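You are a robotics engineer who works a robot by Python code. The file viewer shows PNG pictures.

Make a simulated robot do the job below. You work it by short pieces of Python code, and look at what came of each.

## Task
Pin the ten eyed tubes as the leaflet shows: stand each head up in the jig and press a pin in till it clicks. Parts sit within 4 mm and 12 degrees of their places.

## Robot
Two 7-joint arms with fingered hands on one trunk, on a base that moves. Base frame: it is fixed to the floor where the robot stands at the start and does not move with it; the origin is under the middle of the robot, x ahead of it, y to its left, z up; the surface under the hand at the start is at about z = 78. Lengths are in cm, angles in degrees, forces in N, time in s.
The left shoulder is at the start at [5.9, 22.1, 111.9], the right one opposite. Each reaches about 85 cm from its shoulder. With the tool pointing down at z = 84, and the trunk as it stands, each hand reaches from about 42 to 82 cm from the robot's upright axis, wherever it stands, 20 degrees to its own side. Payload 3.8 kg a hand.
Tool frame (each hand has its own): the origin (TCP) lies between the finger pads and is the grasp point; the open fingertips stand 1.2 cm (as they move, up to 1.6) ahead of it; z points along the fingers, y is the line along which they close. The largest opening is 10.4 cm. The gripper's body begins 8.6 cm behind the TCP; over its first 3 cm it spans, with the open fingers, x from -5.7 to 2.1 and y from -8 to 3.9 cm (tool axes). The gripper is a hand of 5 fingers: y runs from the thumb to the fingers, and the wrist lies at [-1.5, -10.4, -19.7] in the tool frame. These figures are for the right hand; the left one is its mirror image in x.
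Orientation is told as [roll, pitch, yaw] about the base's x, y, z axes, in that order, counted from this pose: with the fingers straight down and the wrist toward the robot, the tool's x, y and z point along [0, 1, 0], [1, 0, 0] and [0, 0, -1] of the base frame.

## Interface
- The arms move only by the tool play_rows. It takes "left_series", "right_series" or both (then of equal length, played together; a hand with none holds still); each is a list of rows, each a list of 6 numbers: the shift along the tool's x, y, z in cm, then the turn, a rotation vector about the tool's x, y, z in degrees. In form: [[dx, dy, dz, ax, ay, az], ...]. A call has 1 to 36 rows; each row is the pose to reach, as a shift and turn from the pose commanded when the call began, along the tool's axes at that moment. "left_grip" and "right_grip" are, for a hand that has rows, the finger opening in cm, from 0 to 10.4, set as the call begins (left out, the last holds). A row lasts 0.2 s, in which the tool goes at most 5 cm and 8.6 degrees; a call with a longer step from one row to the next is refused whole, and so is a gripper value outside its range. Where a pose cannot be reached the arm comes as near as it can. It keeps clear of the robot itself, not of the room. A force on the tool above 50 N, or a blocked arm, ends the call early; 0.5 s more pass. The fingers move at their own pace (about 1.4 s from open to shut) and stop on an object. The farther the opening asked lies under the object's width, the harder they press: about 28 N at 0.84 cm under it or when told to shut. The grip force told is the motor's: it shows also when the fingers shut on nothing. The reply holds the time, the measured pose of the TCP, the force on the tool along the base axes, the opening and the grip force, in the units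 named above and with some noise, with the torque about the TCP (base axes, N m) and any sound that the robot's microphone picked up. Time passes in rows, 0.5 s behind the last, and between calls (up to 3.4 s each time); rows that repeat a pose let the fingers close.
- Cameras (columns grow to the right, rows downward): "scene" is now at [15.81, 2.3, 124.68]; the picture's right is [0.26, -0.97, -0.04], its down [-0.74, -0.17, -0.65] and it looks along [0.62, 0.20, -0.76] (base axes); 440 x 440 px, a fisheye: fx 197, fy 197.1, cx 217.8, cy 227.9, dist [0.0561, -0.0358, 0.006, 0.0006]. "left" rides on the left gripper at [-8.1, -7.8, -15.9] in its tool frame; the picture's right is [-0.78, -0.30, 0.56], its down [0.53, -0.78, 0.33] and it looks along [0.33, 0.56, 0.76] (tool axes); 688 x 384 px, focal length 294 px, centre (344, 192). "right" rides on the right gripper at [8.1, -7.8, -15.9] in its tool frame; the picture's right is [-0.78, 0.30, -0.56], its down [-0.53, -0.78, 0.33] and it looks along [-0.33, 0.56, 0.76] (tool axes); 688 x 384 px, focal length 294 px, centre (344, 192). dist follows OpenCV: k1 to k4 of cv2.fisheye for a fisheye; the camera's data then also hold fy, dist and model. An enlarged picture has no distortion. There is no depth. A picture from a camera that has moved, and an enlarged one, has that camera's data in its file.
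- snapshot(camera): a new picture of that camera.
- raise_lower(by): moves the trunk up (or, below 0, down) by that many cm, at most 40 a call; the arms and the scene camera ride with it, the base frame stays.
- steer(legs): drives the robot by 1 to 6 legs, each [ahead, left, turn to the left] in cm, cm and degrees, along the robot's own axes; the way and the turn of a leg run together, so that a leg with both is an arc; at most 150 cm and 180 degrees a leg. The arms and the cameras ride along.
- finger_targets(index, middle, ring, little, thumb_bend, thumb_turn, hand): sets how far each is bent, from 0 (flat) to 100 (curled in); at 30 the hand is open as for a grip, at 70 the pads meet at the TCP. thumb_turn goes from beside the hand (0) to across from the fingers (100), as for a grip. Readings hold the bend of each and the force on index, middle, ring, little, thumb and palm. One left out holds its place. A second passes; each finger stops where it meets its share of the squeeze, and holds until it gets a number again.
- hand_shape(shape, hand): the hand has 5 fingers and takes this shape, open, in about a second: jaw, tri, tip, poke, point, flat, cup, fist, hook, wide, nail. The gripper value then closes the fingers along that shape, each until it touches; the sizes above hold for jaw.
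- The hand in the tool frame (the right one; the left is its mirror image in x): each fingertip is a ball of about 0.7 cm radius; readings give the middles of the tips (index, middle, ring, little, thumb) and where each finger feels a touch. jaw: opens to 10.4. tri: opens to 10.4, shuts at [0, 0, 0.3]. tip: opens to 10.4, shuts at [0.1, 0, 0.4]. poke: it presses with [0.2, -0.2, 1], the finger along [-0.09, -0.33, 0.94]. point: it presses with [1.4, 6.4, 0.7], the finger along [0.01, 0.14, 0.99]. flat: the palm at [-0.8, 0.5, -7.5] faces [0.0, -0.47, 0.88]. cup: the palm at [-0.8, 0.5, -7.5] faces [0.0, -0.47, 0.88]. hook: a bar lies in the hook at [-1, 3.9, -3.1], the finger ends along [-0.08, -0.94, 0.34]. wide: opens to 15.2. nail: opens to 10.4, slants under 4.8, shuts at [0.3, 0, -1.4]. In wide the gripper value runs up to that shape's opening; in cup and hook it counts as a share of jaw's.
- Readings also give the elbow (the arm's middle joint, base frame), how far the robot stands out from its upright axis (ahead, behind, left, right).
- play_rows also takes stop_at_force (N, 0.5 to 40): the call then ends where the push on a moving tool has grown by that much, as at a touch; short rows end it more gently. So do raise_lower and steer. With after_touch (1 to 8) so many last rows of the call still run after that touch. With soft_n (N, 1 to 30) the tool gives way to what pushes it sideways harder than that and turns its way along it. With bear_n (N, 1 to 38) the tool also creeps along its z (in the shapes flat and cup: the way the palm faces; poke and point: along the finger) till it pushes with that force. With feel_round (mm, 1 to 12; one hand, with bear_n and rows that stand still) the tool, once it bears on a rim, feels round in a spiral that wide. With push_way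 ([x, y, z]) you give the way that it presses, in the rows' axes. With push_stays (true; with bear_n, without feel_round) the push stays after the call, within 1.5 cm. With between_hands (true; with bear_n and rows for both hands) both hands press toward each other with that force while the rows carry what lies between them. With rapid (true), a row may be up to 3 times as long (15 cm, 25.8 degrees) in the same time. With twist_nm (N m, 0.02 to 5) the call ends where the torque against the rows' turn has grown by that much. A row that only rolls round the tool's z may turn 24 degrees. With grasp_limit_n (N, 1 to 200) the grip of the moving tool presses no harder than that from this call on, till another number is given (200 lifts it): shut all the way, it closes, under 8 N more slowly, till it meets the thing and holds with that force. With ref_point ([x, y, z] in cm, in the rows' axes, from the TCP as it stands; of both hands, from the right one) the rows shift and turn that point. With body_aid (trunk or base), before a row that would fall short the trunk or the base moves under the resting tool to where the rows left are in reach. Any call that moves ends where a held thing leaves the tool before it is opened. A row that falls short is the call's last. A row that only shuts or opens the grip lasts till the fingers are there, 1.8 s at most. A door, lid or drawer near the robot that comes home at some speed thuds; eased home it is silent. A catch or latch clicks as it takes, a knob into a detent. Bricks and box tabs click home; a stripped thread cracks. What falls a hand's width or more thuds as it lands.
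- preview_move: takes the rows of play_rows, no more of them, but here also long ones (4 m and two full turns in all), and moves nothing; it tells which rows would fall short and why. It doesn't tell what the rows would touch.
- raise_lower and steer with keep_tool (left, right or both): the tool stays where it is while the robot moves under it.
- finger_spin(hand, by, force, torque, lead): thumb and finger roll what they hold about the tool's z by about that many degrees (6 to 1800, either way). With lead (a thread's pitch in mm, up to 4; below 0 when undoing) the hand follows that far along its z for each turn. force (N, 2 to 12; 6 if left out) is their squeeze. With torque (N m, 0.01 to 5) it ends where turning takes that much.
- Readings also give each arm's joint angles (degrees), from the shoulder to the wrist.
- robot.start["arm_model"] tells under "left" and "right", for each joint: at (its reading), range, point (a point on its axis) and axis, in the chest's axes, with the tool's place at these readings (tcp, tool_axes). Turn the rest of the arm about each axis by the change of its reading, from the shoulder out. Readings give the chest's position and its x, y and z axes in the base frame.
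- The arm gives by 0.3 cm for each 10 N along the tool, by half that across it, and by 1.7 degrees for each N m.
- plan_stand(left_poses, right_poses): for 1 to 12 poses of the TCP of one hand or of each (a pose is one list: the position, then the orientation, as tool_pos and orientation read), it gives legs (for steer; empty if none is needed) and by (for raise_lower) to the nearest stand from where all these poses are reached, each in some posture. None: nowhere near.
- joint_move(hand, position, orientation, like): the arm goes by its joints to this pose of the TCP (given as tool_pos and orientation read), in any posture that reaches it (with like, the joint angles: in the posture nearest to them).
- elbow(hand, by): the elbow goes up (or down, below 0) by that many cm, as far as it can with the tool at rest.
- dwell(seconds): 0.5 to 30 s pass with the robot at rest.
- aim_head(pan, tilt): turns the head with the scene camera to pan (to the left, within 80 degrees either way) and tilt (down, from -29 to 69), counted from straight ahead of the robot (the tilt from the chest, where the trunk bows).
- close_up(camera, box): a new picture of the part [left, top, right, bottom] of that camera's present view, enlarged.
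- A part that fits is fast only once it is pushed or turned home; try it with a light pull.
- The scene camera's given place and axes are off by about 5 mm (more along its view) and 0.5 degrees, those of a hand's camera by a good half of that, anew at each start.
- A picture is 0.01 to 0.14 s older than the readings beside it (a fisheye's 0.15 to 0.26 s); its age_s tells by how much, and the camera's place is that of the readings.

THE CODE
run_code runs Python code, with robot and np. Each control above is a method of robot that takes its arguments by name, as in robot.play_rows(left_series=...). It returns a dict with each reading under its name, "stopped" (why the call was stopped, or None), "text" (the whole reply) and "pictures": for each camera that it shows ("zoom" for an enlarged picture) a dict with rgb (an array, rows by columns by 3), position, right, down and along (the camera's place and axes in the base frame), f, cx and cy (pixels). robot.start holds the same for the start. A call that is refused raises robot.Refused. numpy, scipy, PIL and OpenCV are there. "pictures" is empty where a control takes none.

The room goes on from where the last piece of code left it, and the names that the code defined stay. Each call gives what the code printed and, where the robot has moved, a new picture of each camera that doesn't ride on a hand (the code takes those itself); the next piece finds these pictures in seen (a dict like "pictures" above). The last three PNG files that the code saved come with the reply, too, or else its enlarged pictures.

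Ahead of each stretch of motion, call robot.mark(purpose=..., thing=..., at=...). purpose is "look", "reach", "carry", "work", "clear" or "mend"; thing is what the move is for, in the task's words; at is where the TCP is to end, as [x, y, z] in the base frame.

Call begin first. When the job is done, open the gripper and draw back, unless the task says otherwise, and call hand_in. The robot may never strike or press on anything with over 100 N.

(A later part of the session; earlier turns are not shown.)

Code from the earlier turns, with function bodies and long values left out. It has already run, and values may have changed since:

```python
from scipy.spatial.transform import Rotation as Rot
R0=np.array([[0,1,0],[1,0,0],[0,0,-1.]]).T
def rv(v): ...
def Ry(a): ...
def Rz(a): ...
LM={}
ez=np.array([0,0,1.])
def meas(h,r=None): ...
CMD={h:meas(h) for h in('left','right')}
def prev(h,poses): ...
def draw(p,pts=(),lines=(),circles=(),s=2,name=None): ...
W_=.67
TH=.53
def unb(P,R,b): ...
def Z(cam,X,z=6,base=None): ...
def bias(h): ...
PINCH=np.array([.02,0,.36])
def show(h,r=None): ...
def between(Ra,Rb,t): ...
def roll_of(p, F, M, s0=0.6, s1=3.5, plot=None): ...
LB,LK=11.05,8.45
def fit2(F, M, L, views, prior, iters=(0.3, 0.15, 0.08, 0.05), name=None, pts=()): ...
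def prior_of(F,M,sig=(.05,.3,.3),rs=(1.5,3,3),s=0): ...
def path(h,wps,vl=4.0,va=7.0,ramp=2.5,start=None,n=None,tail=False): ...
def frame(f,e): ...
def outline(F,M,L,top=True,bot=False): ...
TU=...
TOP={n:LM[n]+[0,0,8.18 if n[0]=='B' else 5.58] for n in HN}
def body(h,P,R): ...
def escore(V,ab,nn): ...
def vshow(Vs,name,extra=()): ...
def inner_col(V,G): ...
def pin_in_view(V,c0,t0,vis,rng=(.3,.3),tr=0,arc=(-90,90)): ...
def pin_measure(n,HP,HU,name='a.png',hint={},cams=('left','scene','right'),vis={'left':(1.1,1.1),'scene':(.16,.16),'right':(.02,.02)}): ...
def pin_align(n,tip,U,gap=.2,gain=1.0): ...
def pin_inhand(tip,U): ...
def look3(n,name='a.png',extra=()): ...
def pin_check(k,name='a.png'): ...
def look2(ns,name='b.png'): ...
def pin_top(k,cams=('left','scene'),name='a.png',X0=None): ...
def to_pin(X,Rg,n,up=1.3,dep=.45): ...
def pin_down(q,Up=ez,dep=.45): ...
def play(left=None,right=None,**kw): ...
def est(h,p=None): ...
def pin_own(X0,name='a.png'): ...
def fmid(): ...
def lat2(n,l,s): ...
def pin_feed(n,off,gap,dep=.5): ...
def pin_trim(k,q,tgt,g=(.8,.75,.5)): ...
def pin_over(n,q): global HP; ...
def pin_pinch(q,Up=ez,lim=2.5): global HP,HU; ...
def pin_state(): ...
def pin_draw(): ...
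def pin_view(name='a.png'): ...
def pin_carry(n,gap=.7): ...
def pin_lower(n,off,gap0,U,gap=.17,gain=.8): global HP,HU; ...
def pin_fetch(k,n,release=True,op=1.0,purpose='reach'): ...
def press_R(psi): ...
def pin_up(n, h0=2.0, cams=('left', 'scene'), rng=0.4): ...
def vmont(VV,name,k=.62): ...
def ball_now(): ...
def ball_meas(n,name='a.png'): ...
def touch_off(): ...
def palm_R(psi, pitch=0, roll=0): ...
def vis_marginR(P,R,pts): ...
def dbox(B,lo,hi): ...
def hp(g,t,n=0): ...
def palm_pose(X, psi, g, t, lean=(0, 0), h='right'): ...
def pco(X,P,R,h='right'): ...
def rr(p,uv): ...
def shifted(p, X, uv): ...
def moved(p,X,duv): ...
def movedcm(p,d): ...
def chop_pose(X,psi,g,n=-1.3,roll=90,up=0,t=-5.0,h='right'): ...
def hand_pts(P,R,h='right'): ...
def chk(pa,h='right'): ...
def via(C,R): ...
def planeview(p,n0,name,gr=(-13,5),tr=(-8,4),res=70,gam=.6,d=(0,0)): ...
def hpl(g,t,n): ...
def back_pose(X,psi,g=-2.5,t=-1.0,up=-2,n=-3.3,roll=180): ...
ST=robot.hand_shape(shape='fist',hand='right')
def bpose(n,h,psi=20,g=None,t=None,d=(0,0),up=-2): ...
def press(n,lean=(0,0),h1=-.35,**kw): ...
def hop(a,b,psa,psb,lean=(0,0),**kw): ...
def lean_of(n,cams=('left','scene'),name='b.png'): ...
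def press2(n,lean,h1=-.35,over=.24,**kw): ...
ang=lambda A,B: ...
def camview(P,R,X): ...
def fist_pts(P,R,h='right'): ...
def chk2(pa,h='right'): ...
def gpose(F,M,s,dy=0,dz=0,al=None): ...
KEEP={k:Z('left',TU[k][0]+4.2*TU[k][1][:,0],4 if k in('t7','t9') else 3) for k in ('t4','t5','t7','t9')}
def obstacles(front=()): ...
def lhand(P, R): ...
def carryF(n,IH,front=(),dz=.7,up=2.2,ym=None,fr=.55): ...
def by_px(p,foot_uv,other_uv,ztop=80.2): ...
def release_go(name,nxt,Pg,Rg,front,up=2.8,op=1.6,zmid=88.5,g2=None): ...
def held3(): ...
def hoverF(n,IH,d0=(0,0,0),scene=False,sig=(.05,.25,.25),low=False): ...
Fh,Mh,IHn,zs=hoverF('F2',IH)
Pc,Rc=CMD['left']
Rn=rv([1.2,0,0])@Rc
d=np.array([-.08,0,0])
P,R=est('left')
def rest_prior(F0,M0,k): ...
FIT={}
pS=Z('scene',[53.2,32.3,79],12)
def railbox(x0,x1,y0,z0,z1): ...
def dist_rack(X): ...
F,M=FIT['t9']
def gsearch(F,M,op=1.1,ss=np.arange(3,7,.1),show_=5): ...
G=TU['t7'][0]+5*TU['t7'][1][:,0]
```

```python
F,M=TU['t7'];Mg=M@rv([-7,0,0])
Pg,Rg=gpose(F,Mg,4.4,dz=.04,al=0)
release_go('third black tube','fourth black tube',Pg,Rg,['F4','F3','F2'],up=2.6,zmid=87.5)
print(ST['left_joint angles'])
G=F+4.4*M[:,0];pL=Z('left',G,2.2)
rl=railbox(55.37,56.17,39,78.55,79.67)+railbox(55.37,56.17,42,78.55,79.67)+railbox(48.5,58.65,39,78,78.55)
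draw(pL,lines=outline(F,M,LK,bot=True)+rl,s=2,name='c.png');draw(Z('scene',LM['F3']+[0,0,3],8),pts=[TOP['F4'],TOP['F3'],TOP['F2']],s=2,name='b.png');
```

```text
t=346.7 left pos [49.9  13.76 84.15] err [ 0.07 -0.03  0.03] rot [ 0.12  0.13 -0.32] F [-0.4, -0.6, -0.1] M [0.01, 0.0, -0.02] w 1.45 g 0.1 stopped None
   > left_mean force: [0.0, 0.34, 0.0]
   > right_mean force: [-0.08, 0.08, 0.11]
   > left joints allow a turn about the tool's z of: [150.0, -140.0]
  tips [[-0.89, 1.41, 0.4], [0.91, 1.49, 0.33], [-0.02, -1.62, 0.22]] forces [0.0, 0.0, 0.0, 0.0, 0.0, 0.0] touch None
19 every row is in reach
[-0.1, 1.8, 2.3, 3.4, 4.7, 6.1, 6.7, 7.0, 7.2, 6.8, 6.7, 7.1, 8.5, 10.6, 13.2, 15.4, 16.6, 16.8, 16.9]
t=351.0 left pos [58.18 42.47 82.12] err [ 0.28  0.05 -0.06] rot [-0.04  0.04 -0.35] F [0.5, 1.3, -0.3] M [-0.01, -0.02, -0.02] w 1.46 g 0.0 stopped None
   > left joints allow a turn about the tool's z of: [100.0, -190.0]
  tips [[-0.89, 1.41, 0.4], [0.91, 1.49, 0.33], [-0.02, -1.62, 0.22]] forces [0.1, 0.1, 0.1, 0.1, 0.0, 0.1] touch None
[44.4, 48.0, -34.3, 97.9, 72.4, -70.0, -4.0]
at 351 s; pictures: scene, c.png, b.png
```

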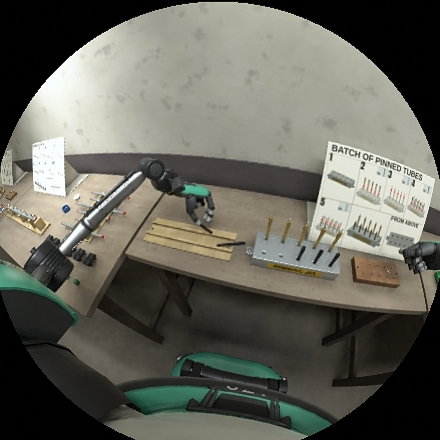

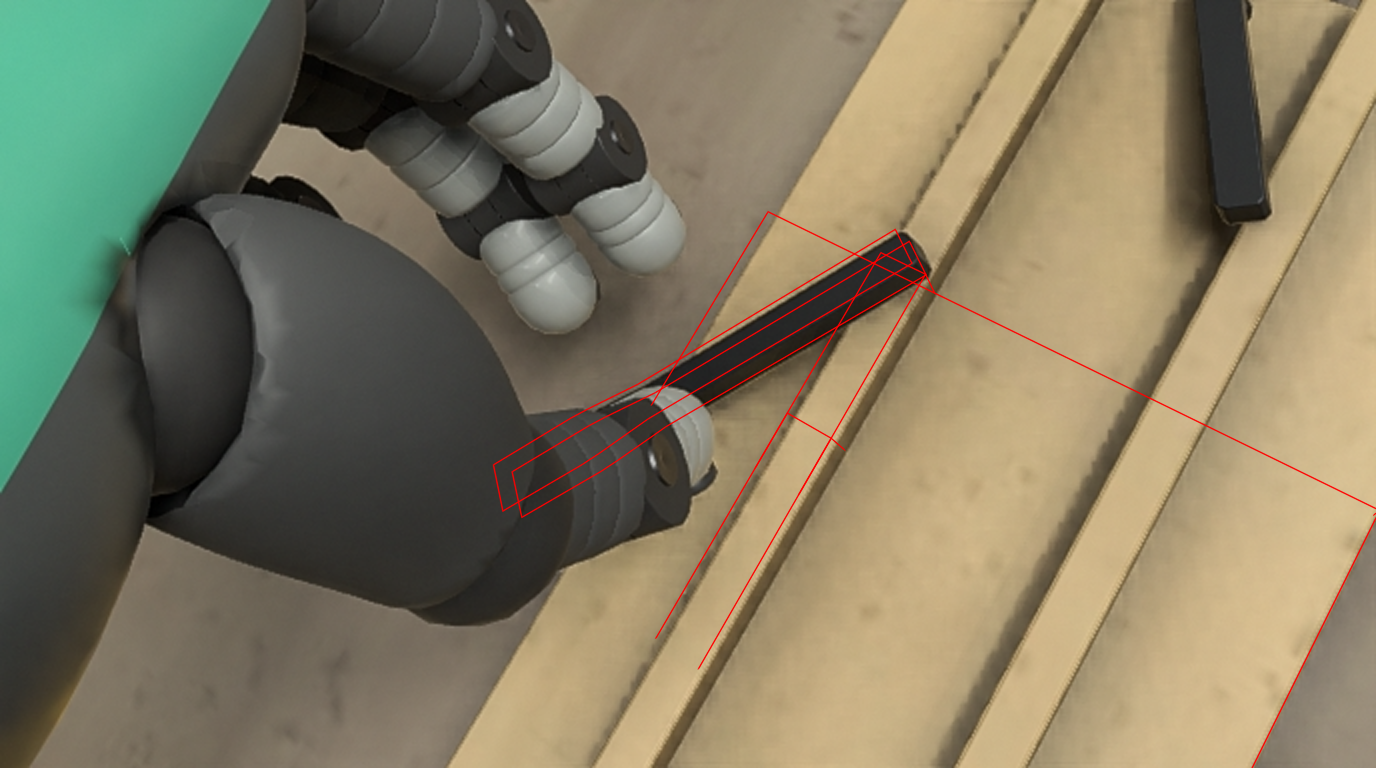

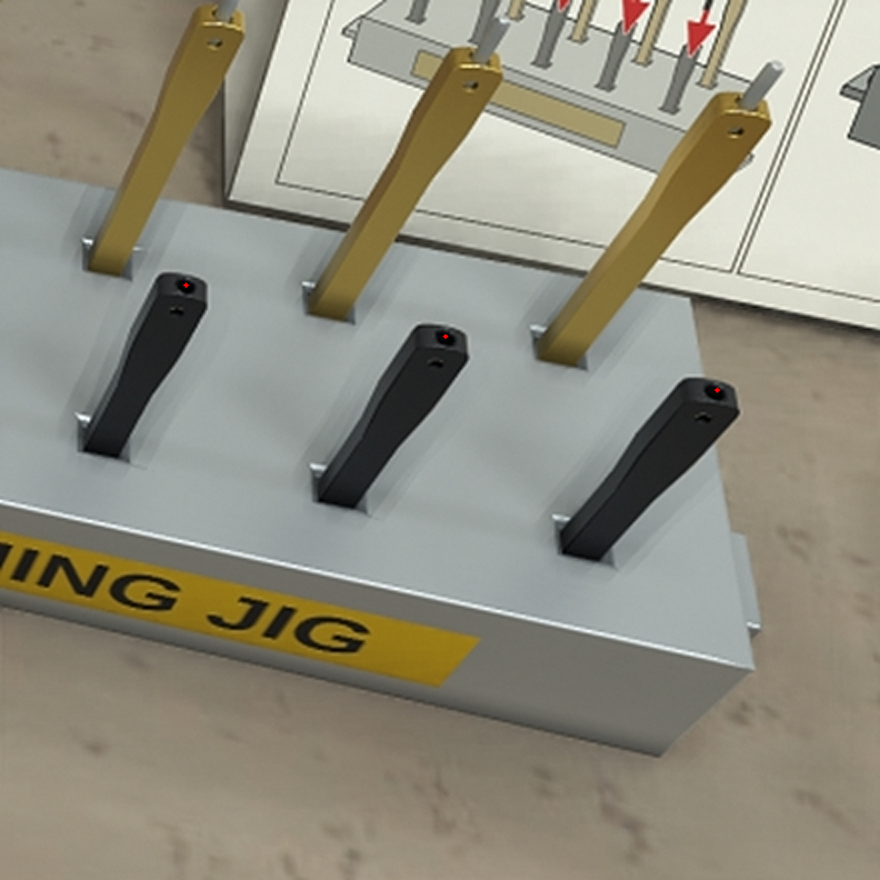

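```python
Fs=F+[-.1,0,0]
Pg,Rg=gpose(Fs,Mg,4.42,dz=.04,al=0,dy=.03)
Pc,Rc=unb(Pg,Rg,bias('left'))
r=play(left=path('left',[(Pc+[0,0,1.05],Rc)],vl=1.2,tail=True),left_grip=1.1);show('left')
P,R=est('left');tp_=[P+R@np.array(t) for t in np.array(ST['left_fingertips'])[[0,1,4]]]
print([ (M.T@(t-[0,0,1.05]-Fs)).round(2) for t in tp_],[round(dist_rack(t-[-.1,0,1.05])-.7,2) for t in tp_])
pL=Z('left',G,3);pS=Z('scene',G,14)
cl=[(t,.7) for t in tp_]
draw(pL,lines=outline(Fs,M,LK,bot=True),circles=cl,s=2,name='c.png');draw(pS,lines=outline(F,M,LK),circles=cl,s=2,name='b.png');
```

```text
t=352.1 left pos [57.78 42.42 80.58] err [ 0.16 -0.02 -0.07] rot [-0.06  0.13 -0.11] F [-0.5, -0.5, -0.1] M [0.0, -0.01, 0.01] w 1.18 g 0.0 stopped None
   > left joints allow a turn about the tool's z of: [110.0, -190.0]
  tips [[-0.97, 1.18, 0.44], [0.94, 1.11, 0.44], [0.0, -1.38, 0.31]] forces [0.1, 0.2, 0.1, 0.0, 0.0, 0.0] touch None
[array([ 3.41, -1.15,  0.09]), array([ 5.32, -1.07,  0.07]), array([ 4.38,  1.41, -0.1 ])] [np.float64(0.02), np.float64(0.11), np.float64(0.0)]
at 352 s; pictures: scene, c.png, b.png
```

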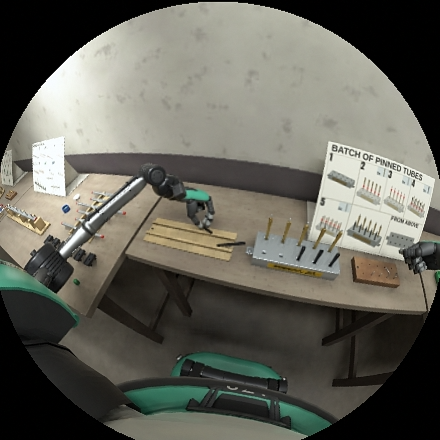

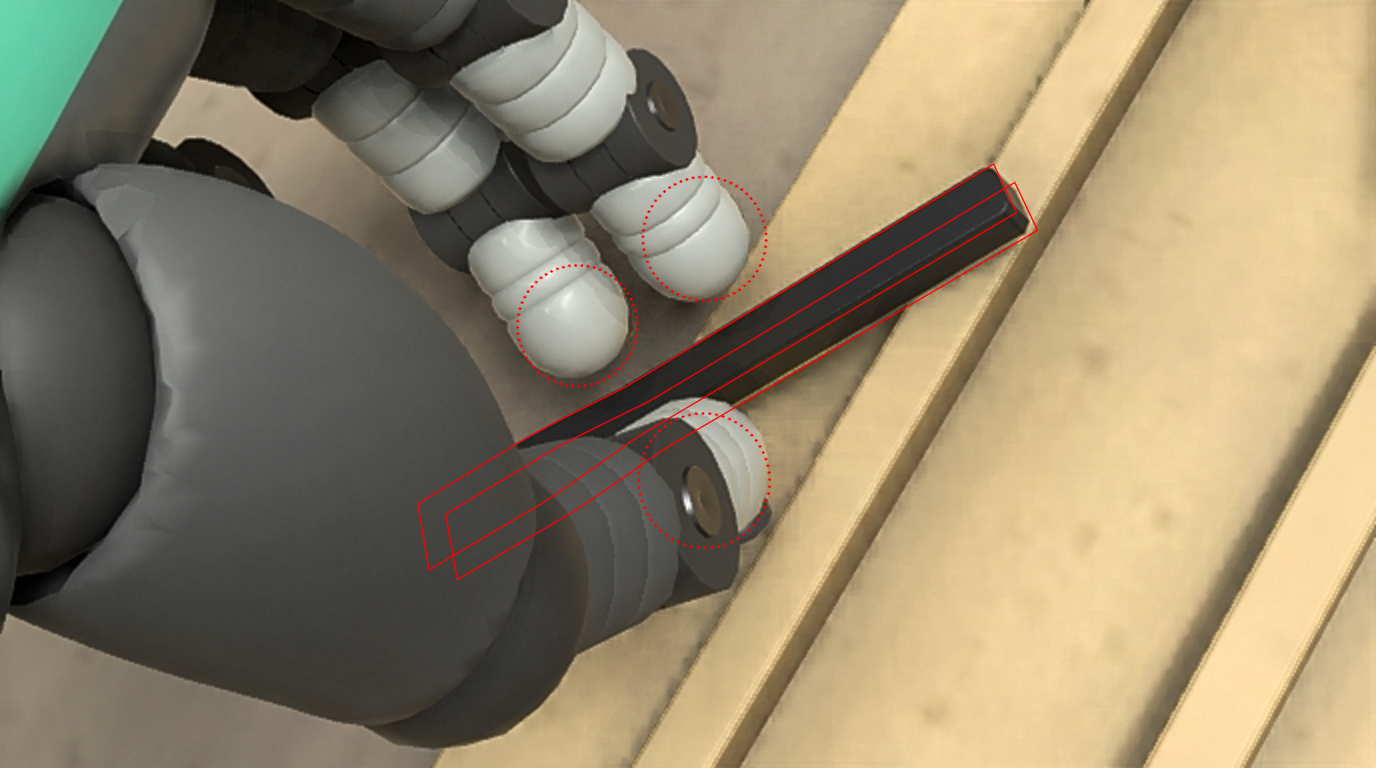

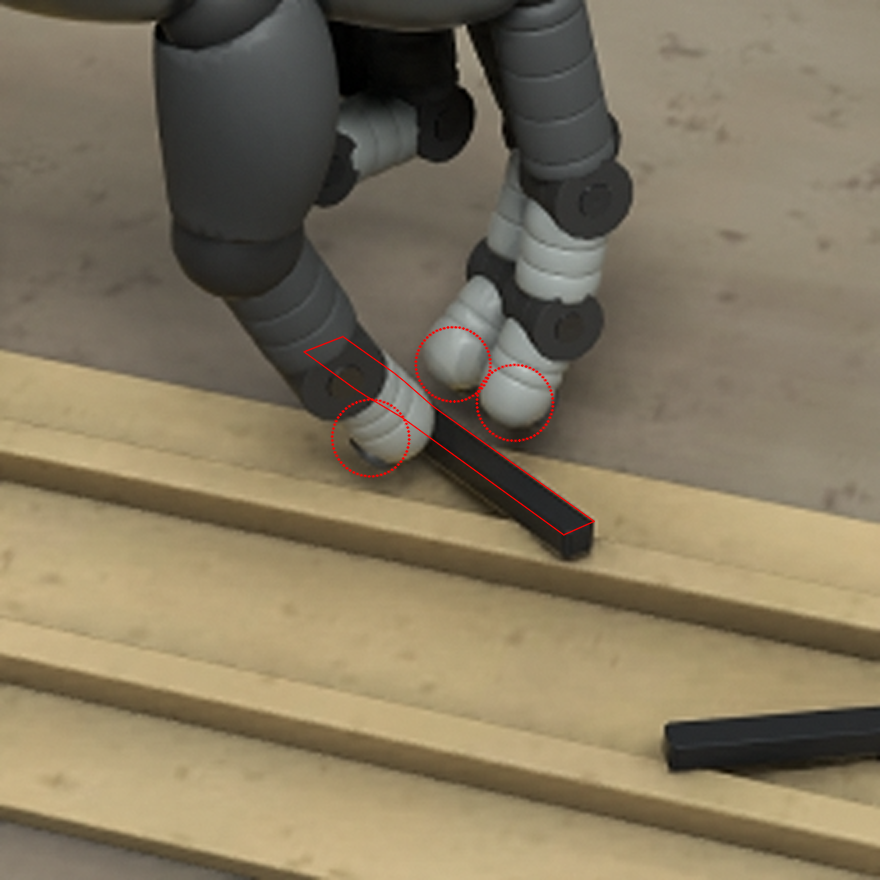

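```python
Pc,Rc=CMD['left']
r=play(left=[(Pc+.05*M[:,0]*[1,1,0]*k-[0,0,1.03*k],Rc) for k in (.35,.7,.92,1)],stop_at_force=3.5);show('left')
if not r['stopped']:
    r=play(left=[CMD['left']],left_grip=.15,grasp_limit_n=7);show('left')
pL=Z('left',G,3);pS=Z('scene',G,14)
draw(pL,lines=outline(Fs,M,LK,bot=True),s=2,name='c.png');draw(pS,lines=outline(F,M,LK),s=2,name='b.png');
```

```text
t=353.2 left pos [58.01 42.25 79.72] err [ 0.36 -0.23  0.1 ] rot [-0.06  0.13 -0.11] F [0.5, 0.8, 1.9] M [0.04, 0.01, 0.05] w 1.06 g 0.0 stopped None
   > left joints allow a turn about the tool's z of: [100.0, -190.0]
  tips [[-0.97, 1.18, 0.44], [0.92, 1.39, 0.41], [0.09, -1.3, 0.35]] forces [0.1, 0.0, 0.0, 0.0, 2.7, 0.2] touch [None, None, None, None, [0.63, -1.49, 1.15]]
t=354.2 left pos [57.97 42.26 79.71] err [ 0.32 -0.22  0.09] rot [-0.    0.21 -0.11] F [0.3, 0.8, 2.4] M [0.03, 0.04, 0.01] w 0.36 g 7.1 stopped None
   > left_mean force: [-0.28, 0.8, 3.64]
   > right_mean force: [-0.01, -0.02, 0.12]
   > left joints allow a turn about the tool's z of: [100.0, -190.0]
  tips [[-0.77, 0.93, 0.39], [0.85, 0.78, 0.4], [0.08, -1.02, 0.3]] forces [2.6, 3.3, 0.0, 0.0, 8.3, 0.1] touch [[-0.96, 0.38, 0.38], [0.78, 0.35, 0.4], None, None, [0.21, -0.62, 0.6]]
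at 354 s; pictures: scene, c.png, b.png
```

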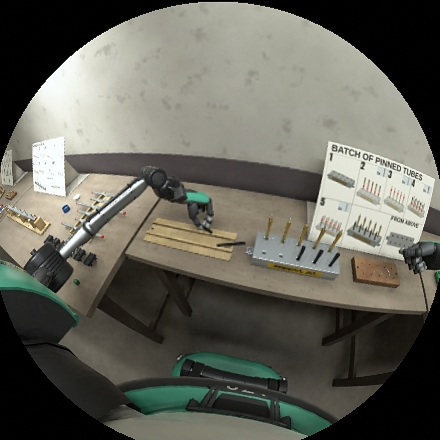

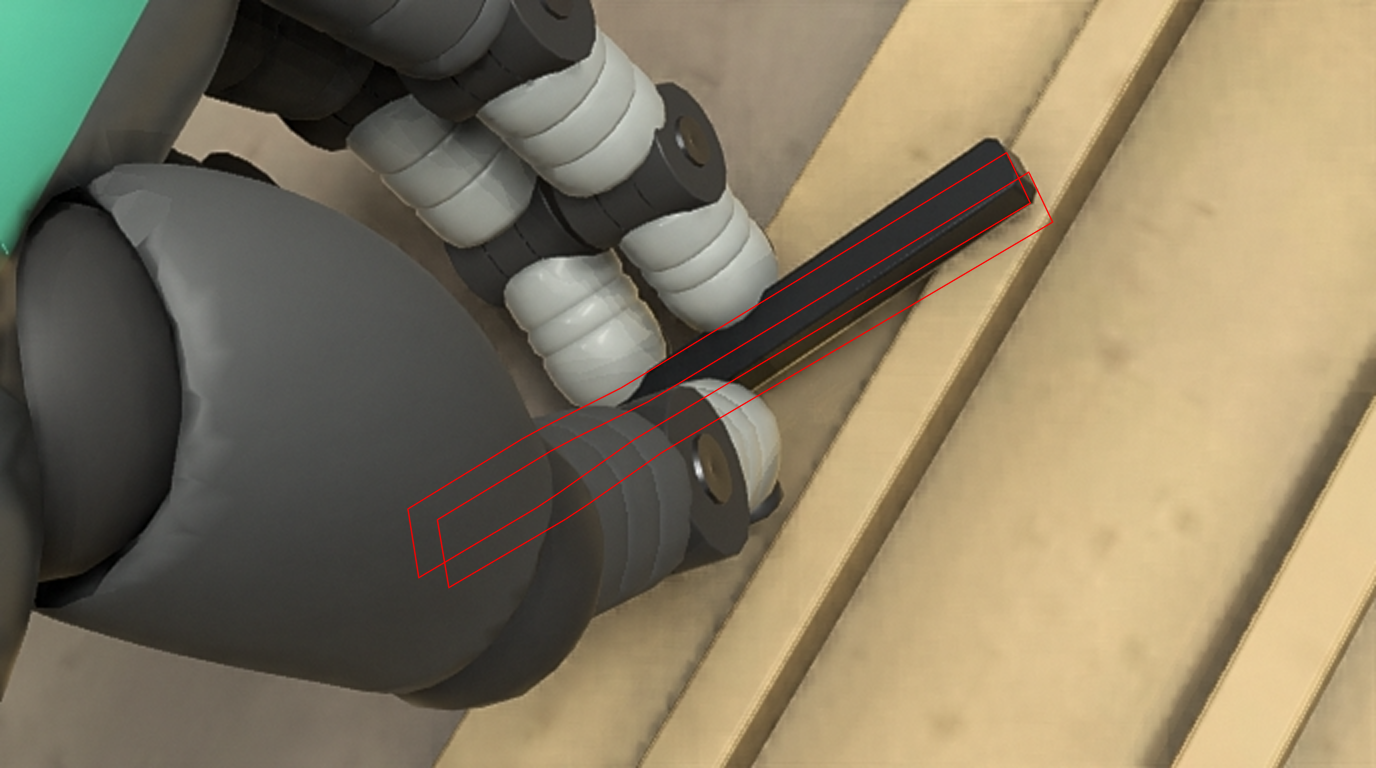

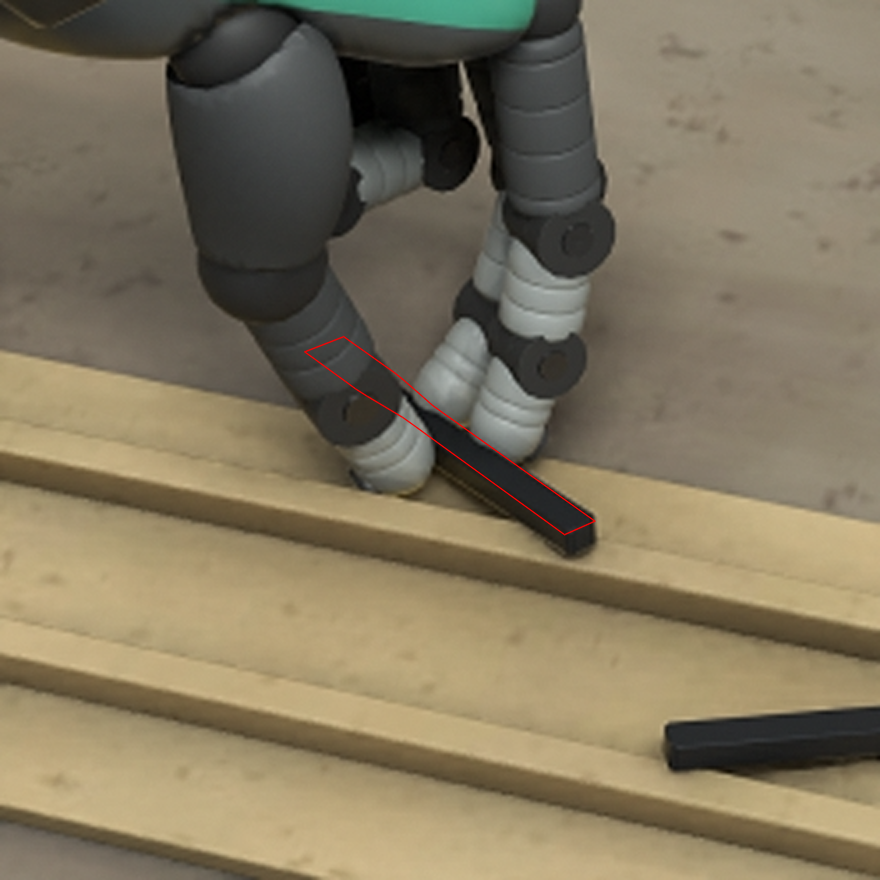

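```python
Fa,Ma=fit2(F,M,LK,[(pS,.2,3.0,None),(Z('right',G,6),.2,2.8,None)],prior_of(F,M,sig=(.05,.2,.2),rs=(3,3,3)),iters=(.15,.08,.05))
Fb,Mb=fit2(Fa,Ma,LK,[(pS,.2,3.0,None),(pL,.2,2.8,None)],prior_of(Fa,Ma,sig=(.05,.2,.2),rs=(3,3,3)),iters=(.2,.12,.06),name='a.png')
P,R=est('left');Pm,Rm=meas('left',ST)
for F_,M_ in((Fa,Ma),(Fb,Mb)):
    print('grip point in tool',Rm.T@(F_+4.45*M_[:,0]-Pm),R.T@(F_+4.45*M_[:,0]-P),'axis',R.T@M_[:,0],'w',R.T@M_[:,1])
    print([(M_.T@(Pm+Rm@np.array(t)-F_)).round(2) for t in np.array(ST['left_fingertips'])[[0,1,4]]])
```

```text
fit dx [ 0.   -0.19 -0.06 -0.82 -0.32  3.48] sd [0.05 0.01 0.01 3.01 0.47 0.39] inl 1.00 n 72
fit dx [ 0.   -0.22 -0.23 -0.27  0.55 -0.22] sd [0.05 0.05 0.07 2.66 2.01 1.39] inl 0.99 n 69
grip point in tool [ 0.18 -0.23  0.54] [ 0.14 -0.12  0.5 ] axis [ 1.   -0.06 -0.01] w [-0.06 -0.99 -0.11]
[array([ 3.44, -1.08,  0.28]), array([ 5.06, -1.02,  0.24]), array([4.39, 0.82, 0.16])]
grip point in tool [ 0.2  -0.02  0.84] [0.15 0.08 0.8 ] axis [ 1.   -0.05 -0.  ] w [-0.05 -0.99 -0.1 ]
[array([ 3.44, -0.85,  0.54]), array([ 5.06, -0.79,  0.52]), array([4.39, 1.05, 0.43])]
at 354 s; pictures: a.png
```

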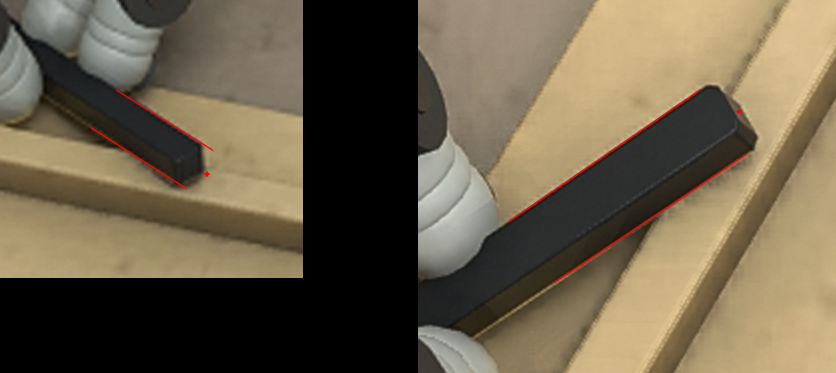

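```python
u=np.array([1,-.055,0]);u/=np.linalg.norm(u);w=np.array([-.055,-1,-.03]);w-=u*(w@u);w/=np.linalg.norm(w)
IH0=(np.array([.15,-.08,.48])-4.42*u,np.stack([u,w,np.cross(u,w)],1))
pa,P,R=carryF('F1',IH0,front=['F4','F3','F2'],up=2.8,fr=.6,ym=30)
ft=np.array([p+r_@IH0[0] for p,r_ in pa]);hd=np.array([p+r_@(IH0[0]+LK*u) for p,r_ in pa]);print(np.c_[ft,hd].round(1))
```

```text
20 every row is in reach clear tube/hand [3.55 1.6 ] foot z over jig 83.73 over rack 83.66
[[55.3 38.9 80.9 59.7 45.9 79.1]
 [55.2 38.8 83.3 59.6 45.8 81.6]
 [54.  37.8 84.3 58.9 44.6 83.3]
 [52.9 36.6 84.4 58.1 43.2 84.4]
 [51.8 35.5 84.4 57.3 41.8 85.3]
 [50.8 34.4 84.3 56.6 40.4 86.2]
 [50.  33.3 84.2 55.8 38.9 86.9]
 [49.3 32.3 84.  55.  37.3 87.7]
 [48.7 31.2 83.9 54.3 35.7 88.4]
 [48.3 30.  83.7 53.6 34.  89. ]
 [48.2 28.8 83.7 53.  32.3 89.7]
 [48.4 27.6 83.7 52.7 30.5 90.4]
 [48.7 26.4 83.7 52.4 28.7 91. ]
 [49.  25.1 83.8 52.  26.8 91.5]
 [49.4 23.7 84.  51.6 24.9 92. ]
 [49.8 22.1 84.1 51.1 22.8 92.4]
 [50.2 20.2 84.2 50.7 20.4 92.7]
 [50.5 18.4 83.6 50.5 18.4 92. ]
 [50.5 18.4 82.9 50.5 18.4 91.4]
 [50.5 18.4 82.8 50.5 18.4 91.2]]
at 354 s; pictures: scene
```

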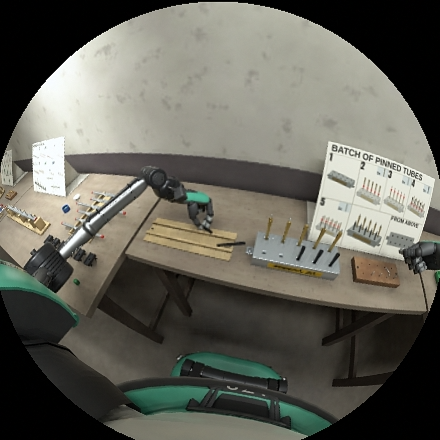

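```python
robot.mark(purpose='carry',thing='fourth black tube',at=[float(v) for v in P-[0,0,2.8]])
r=play(left=pa);show('left');print(r['left_joint angles'])
Fh,Mh,IH,zs=hoverF('F1',IH0,d0=[.1,0,0])
def roll_chk(F,M):
    try: print('roll',roll_of(Z('left',F+1.6*M[:,0],6),F,M,.5,2.6))
    except Exception as e: print(e)
draw(Z('scene',Fh+4*Mh[:,0],10),lines=outline(Fh,Mh,LK),s=2,name='c.png');
```

```text
t=358.7 left pos [50.04 18.23 86.94] err [ 0.05 -0.11 -0.09] rot [-0.04  0.2  -0.01] F [0.6, -0.4, 0.7] M [0.03, 0.0, 0.01] w 0.25 g 4.4 stopped None
   > left joints allow a turn about the tool's z of: [110.0, -10.0]
  tips [[-0.86, 0.95, 0.22], [0.85, 0.78, 0.4], [0.08, -1.02, 0.3]] forces [2.3, 2.6, 0.1, 0.1, 5.0, 0.1] touch [[-0.86, 0.27, 0.24], [0.97, 0.31, 0.42], None, None, [-0.03, -0.35, 0.42]]
[25.7, 35.7, -66.3, 123.8, -48.1, -32.1, -16.5]
fit dx [-0.   -0.08 -0.02  1.29 -0.04  0.49] sd [0.05 0.02 0.04 0.57 0.33 0.34] inl 0.93 n 70
foot-hole [ 0.25 -0.18  0.68] axis [0.   0.01 1.  ] yaw -0.1 grip point in tool [-0.   -0.04  0.6 ]
at 359 s; pictures: scene, a.png, b.png, c.png
```

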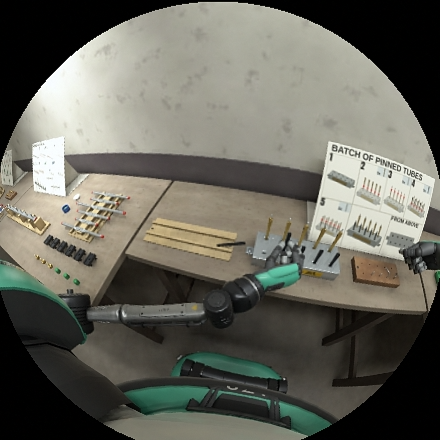

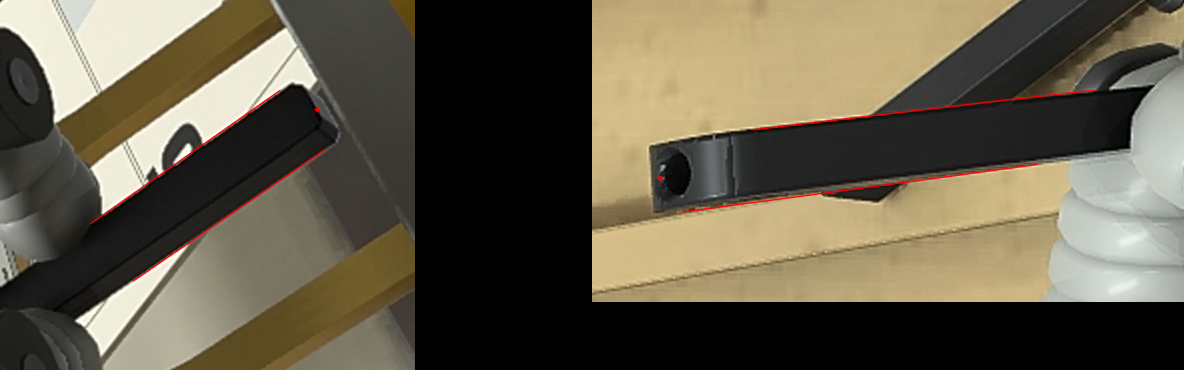

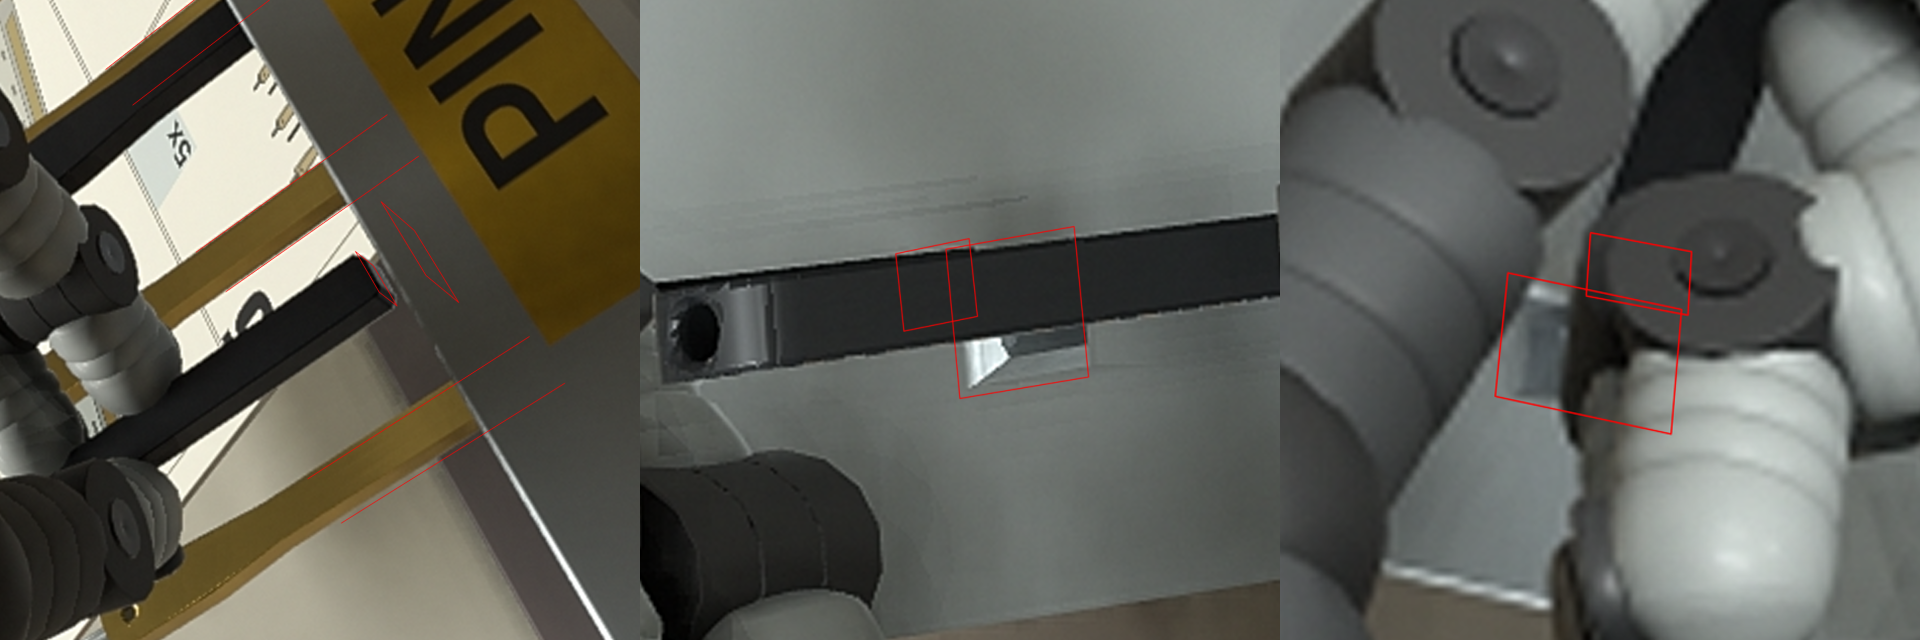

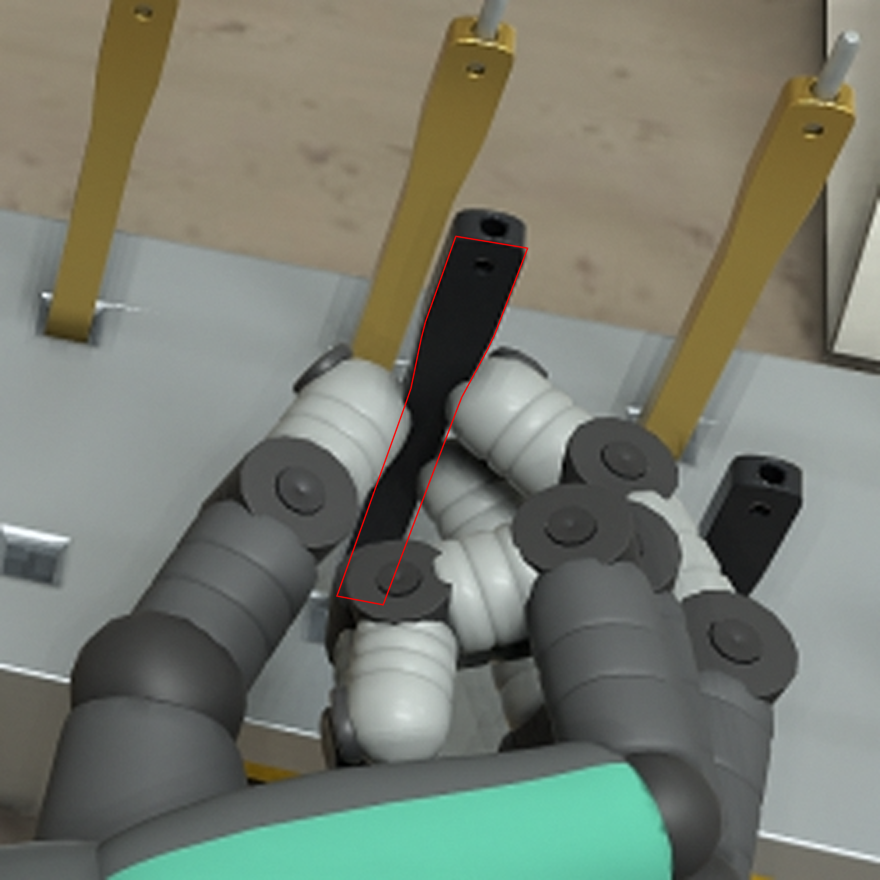

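```python
def insert2(d,tot,rot=(0,0,0),stop=3):
    Pc,Rc=CMD['left'];Rn=rv(rot)@Rc;d=np.array([d[0],d[1],0])
    zs=[.08,.3,.6,.9,1.3]
    while zs[-1]+.5<tot-.25: zs.append(zs[-1]+.5)
    zs+=[tot-.1,tot]
    r=play(left=[(Pc+d-[0,0,z],Rn) for z in zs],stop_at_force=stop);show('left');return r
r=insert2((-.15,.1),2.75)
P,R=est('left');print(P+R@IH[0]-LM['F1']);draw(Z('scene',LM['F1']+[0,0,2],12),s=2,name='c.png');
```

```text
t=360.9 left pos [49.92 18.4  84.38] err [ 0.08 -0.04  0.1 ] rot [-0.04  0.2  -0.01] F [-0.8, 0.5, 0.7] M [0.0, 0.04, 0.02] w 0.25 g 5.0 stopped None
   > left joints allow a turn about the tool's z of: [120.0, -10.0]
  tips [[-0.86, 0.95, 0.22], [0.85, 0.78, 0.4], [0.08, -1.02, 0.3]] forces [2.3, 2.7, 0.0, 0.0, 5.1, 0.1] touch [[-0.95, 0.29, 0.23], [0.88, 0.29, 0.38], None, None, [0.06, -0.34, 0.39]]
[ 0.09 -0.07 -2.01]
at 361 s; pictures: scene, c.png
```

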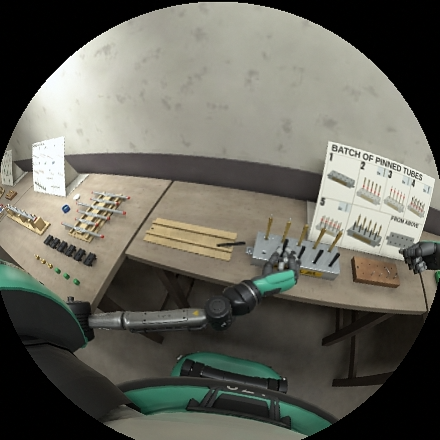

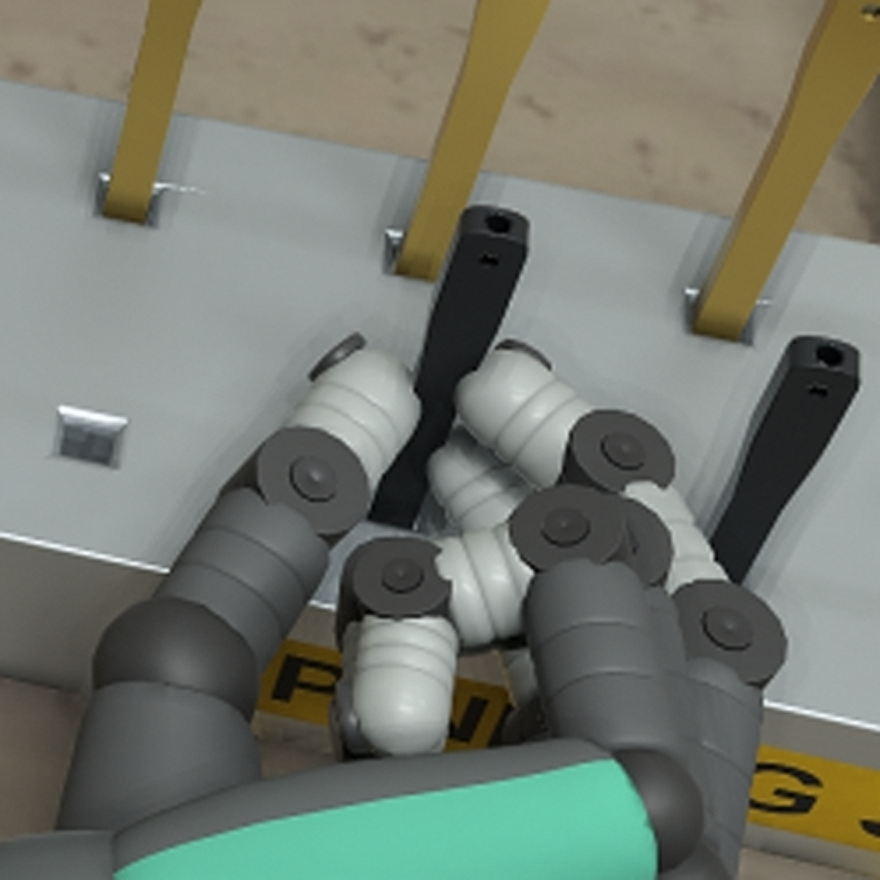

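```python
TU.pop('t7')
F,M=TU['t9'];Hd=F+LK*M[:,0];print(F,Hd)
def lie(hd,H=Hd):
    u=np.array([np.cos(np.radians(hd)),np.sin(np.radians(hd)),0]);w=np.cross(ez,u)
    A=H-.335*w;l=(A[0]-51.42)/u[0];sl=np.arctan2(79.67-78.0,l-.15)
    u3=u*np.cos(sl)-ez*np.sin(sl);H3=np.r_[H[:2],78.0+.265/np.cos(sl)-.03]
    return frame(H3-LK*u3,H3),A[1]-l*u[1],LK-l/np.cos(sl)
for hd in (-55,-50,-46,-42,-38):
    (F2,M2),yc,sc=lie(hd);print(hd,'foot',F2,'contact y',round(yc,2),'s',round(sc,2),'slope',np.degrees(np.arcsin(M2[2,0])).round(1));gsearch(F2,M2,ss=np.arange(3,7,.2),show_=2)
```

```text
[51.49 36.23 79.94] [55.27 28.85 78.3 ]
-55 foot [50.59 35.52 80.48] contact y 33.76 s 1.99 slope -15.4
[-0.09  6.6  -5.    0.    0.1 ] [ 0.44 -0.03  0.01] [0.15 0.15 0.07]
[-0.09  6.6  -5.   -3.    0.05] [ 0.35 -0.04 -0.02] [0.05 0.15 0.02]
-50 foot [50.07 35.04 80.73] contact y 32.91 s 2.61 slope -17.1
[-0.03  5.   -5.    0.    0.1 ] [0.03 0.47 0.06] [0.15 0.15 0.07]
[-0.03  5.   -5.    0.    0.05] [0.02 0.42 0.01] [0.1  0.1  0.02]
-46 foot [49.69 34.62 80.91] contact y 32.35 s 2.98 slope -18.3
[ 0.18  5.    0.   -3.    0.1 ] [0.24 0.46 0.24] [0.01 0.11 0.16]
[ 0.17  5.    0.   -6.    0.1 ] [0.24 0.5  0.24] [-0.03  0.15  0.16]
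-42 foot [49.35 34.18 81.07] contact y 31.86 s 3.28 slope -19.5
[ 0.31  4.8   0.   -6.    0.1 ] [0.4  0.62 0.37] [-0.03  0.15  0.16]
[ 0.31  4.8   0.   -3.    0.1 ] [0.41 0.57 0.38] [0.01 0.11 0.16]
-38 foot [49.03 33.72 81.21] contact y 31.43 s 3.52 slope -20.5
[0.47 4.4  0.   0.   0.05] [0.52 0.67 0.53] [0.01 0.01 0.11]
[ 0.46  4.2  -5.    0.    0.1 ] [0.52 0.89 0.54] [0.15 0.15 0.07]
at 361 s; pictures: none, as the robot has not moved
```

```python
F,M=TU['t9'];R9=Rz(-49)@Ry(13)@Rz(-90)@R0
TB=np.array([0,-2.62,.28])
T0=F+1.2*M[:,0]+1.3*M[:,1];T0[2]=79.95
Pg=T0-R9@TB;print(T0,Pg)
robot.mark(purpose='clear',thing='fourth black tube',at=[float(v) for v in CMD['left'][0]])
r=play(left=[CMD['left']],left_grip=1.6);show('left')
Pc,Rc=CMD['left']
w=[(Pc+[-2.8,.2,.8],Rc),(np.array([46.5,27,87.5]),between(Rc,R9,.4)),(Pg+[-.8,-.3,4.6],between(Rc,R9,.92)),(Pg+[0,0,2.0],R9)]
pa=path('left',w,vl=4.5,va=8,tail=True);prev('left',pa)
O=obstacles(['F4','F3','F2','F1']);print([float(round(np.linalg.norm(np.r_[lhand(p,r_),body('left',p,r_)[1:5]][:,None]-O,axis=2).min()-1.2,1)) for p,r_ in pa])
robot.mark(purpose='reach',thing='fifth black tube',at=[float(v) for v in Pg])
r=play(left=pa[:2]);r=play(left=pa[2:],left_grip=3.6) if False else r
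```

```text
[53.18 35.77 79.95] [51.25 34.01 80.22]
t=362.4 left pos [49.93 18.38 84.37] err [ 0.09 -0.06  0.09] rot [-0.04  0.2  -0.01] F [-1.3, 0.1, 0.7] M [0.02, -0.01, 0.0] w 1.75 g 0.0 stopped None
   > left_mean force: [-0.17, -0.04, -0.22]
   > right_mean force: [-0.09, -0.04, 0.01]
   > left joints allow a turn about the tool's z of: [120.0, -10.0]
  tips [[-0.93, 1.5, 0.4], [0.95, 1.46, 0.31], [-0.06, -1.62, 0.3]] forces [0.0, 0.0, 0.1, 0.0, 0.0, 0.0] touch None
18 every row is in reach
left fingertips at the last pose, as now bent (base frame): [[49.7, 33.7, 82.0], [50.8, 32.4, 81.6], [54.4, 31.6, 87.1], [55.3, 30.7, 87.5], [52.6, 35.0, 81.9]]
[0.1, 1.9, 2.3, 3.1, 4.2, 5.3, 6.5, 7.4, 8.1, 7.7, 7.1, 6.6, 6.2, 5.9, 5.3, 4.9, 4.8, 4.8]
t=363.3 left pos [47.06 18.78 85.44] err [ 0.12 -0.08  0.1 ] rot [ 0.1   0.53 -0.13] F [0.4, 0.0, 0.3] M [-0.02, 0.01, -0.01] w 1.75 g 0.2 stopped None
   > left joints allow a turn about the tool's z of: [110.0, -10.0]
at 363 s; pictures: scene
```

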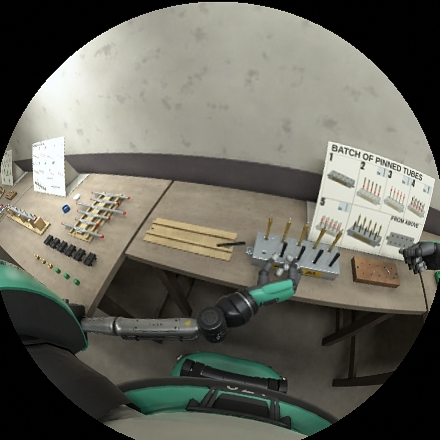

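```python
r=play(left=pa[2:],left_grip=3.6);show('left');print(r['left_joint angles'])
G=F+3*M[:,0];pL=Z('left',G,2.2)
rl=railbox(51.03,51.82,31.85,78.55,79.67)+railbox(55.37,56.17,31.85,78.55,79.67)
P,R=est('left');tp_=[P+R@np.array(t) for t in np.array(ST['left_fingertips'])[[0,1,4]]];print(tp_)
draw(pL,lines=outline(F,M,LK,bot=True)+rl,circles=[(t,.7) for t in tp_],s=2,name='c.png');draw(Z('scene',LM['F2']+[0,0,3],6),pts=[TOP[k] for k in('F4','F3','F2','F1')],s=2,name='b.png');
```

```text
t=366.8 left pos [51.63 33.85 82.01] err [ 0.38 -0.16 -0.21] rot [-0.05  0.22 -0.5 ] F [0.3, 0.2, 0.5] M [0.04, 0.02, 0.01] w 3.65 g 0.0 stopped None
   > left joints allow a turn about the tool's z of: [80.0, -250.0]
  tips [[-0.9, 2.51, 0.37], [0.89, 2.49, 0.38], [-0.04, -2.64, 0.31]] forces [0.1, 0.0, 0.0, 0.0, 0.1, 0.0] touch None
[81.8, 26.3, -80.7, 68.9, 110.6, -101.3, -90.9]
[array([48.94, 32.99, 82.02]), array([50.09, 31.67, 81.61]), array([53.41, 35.68, 81.87])]
at 367 s; pictures: scene, c.png, b.png
```

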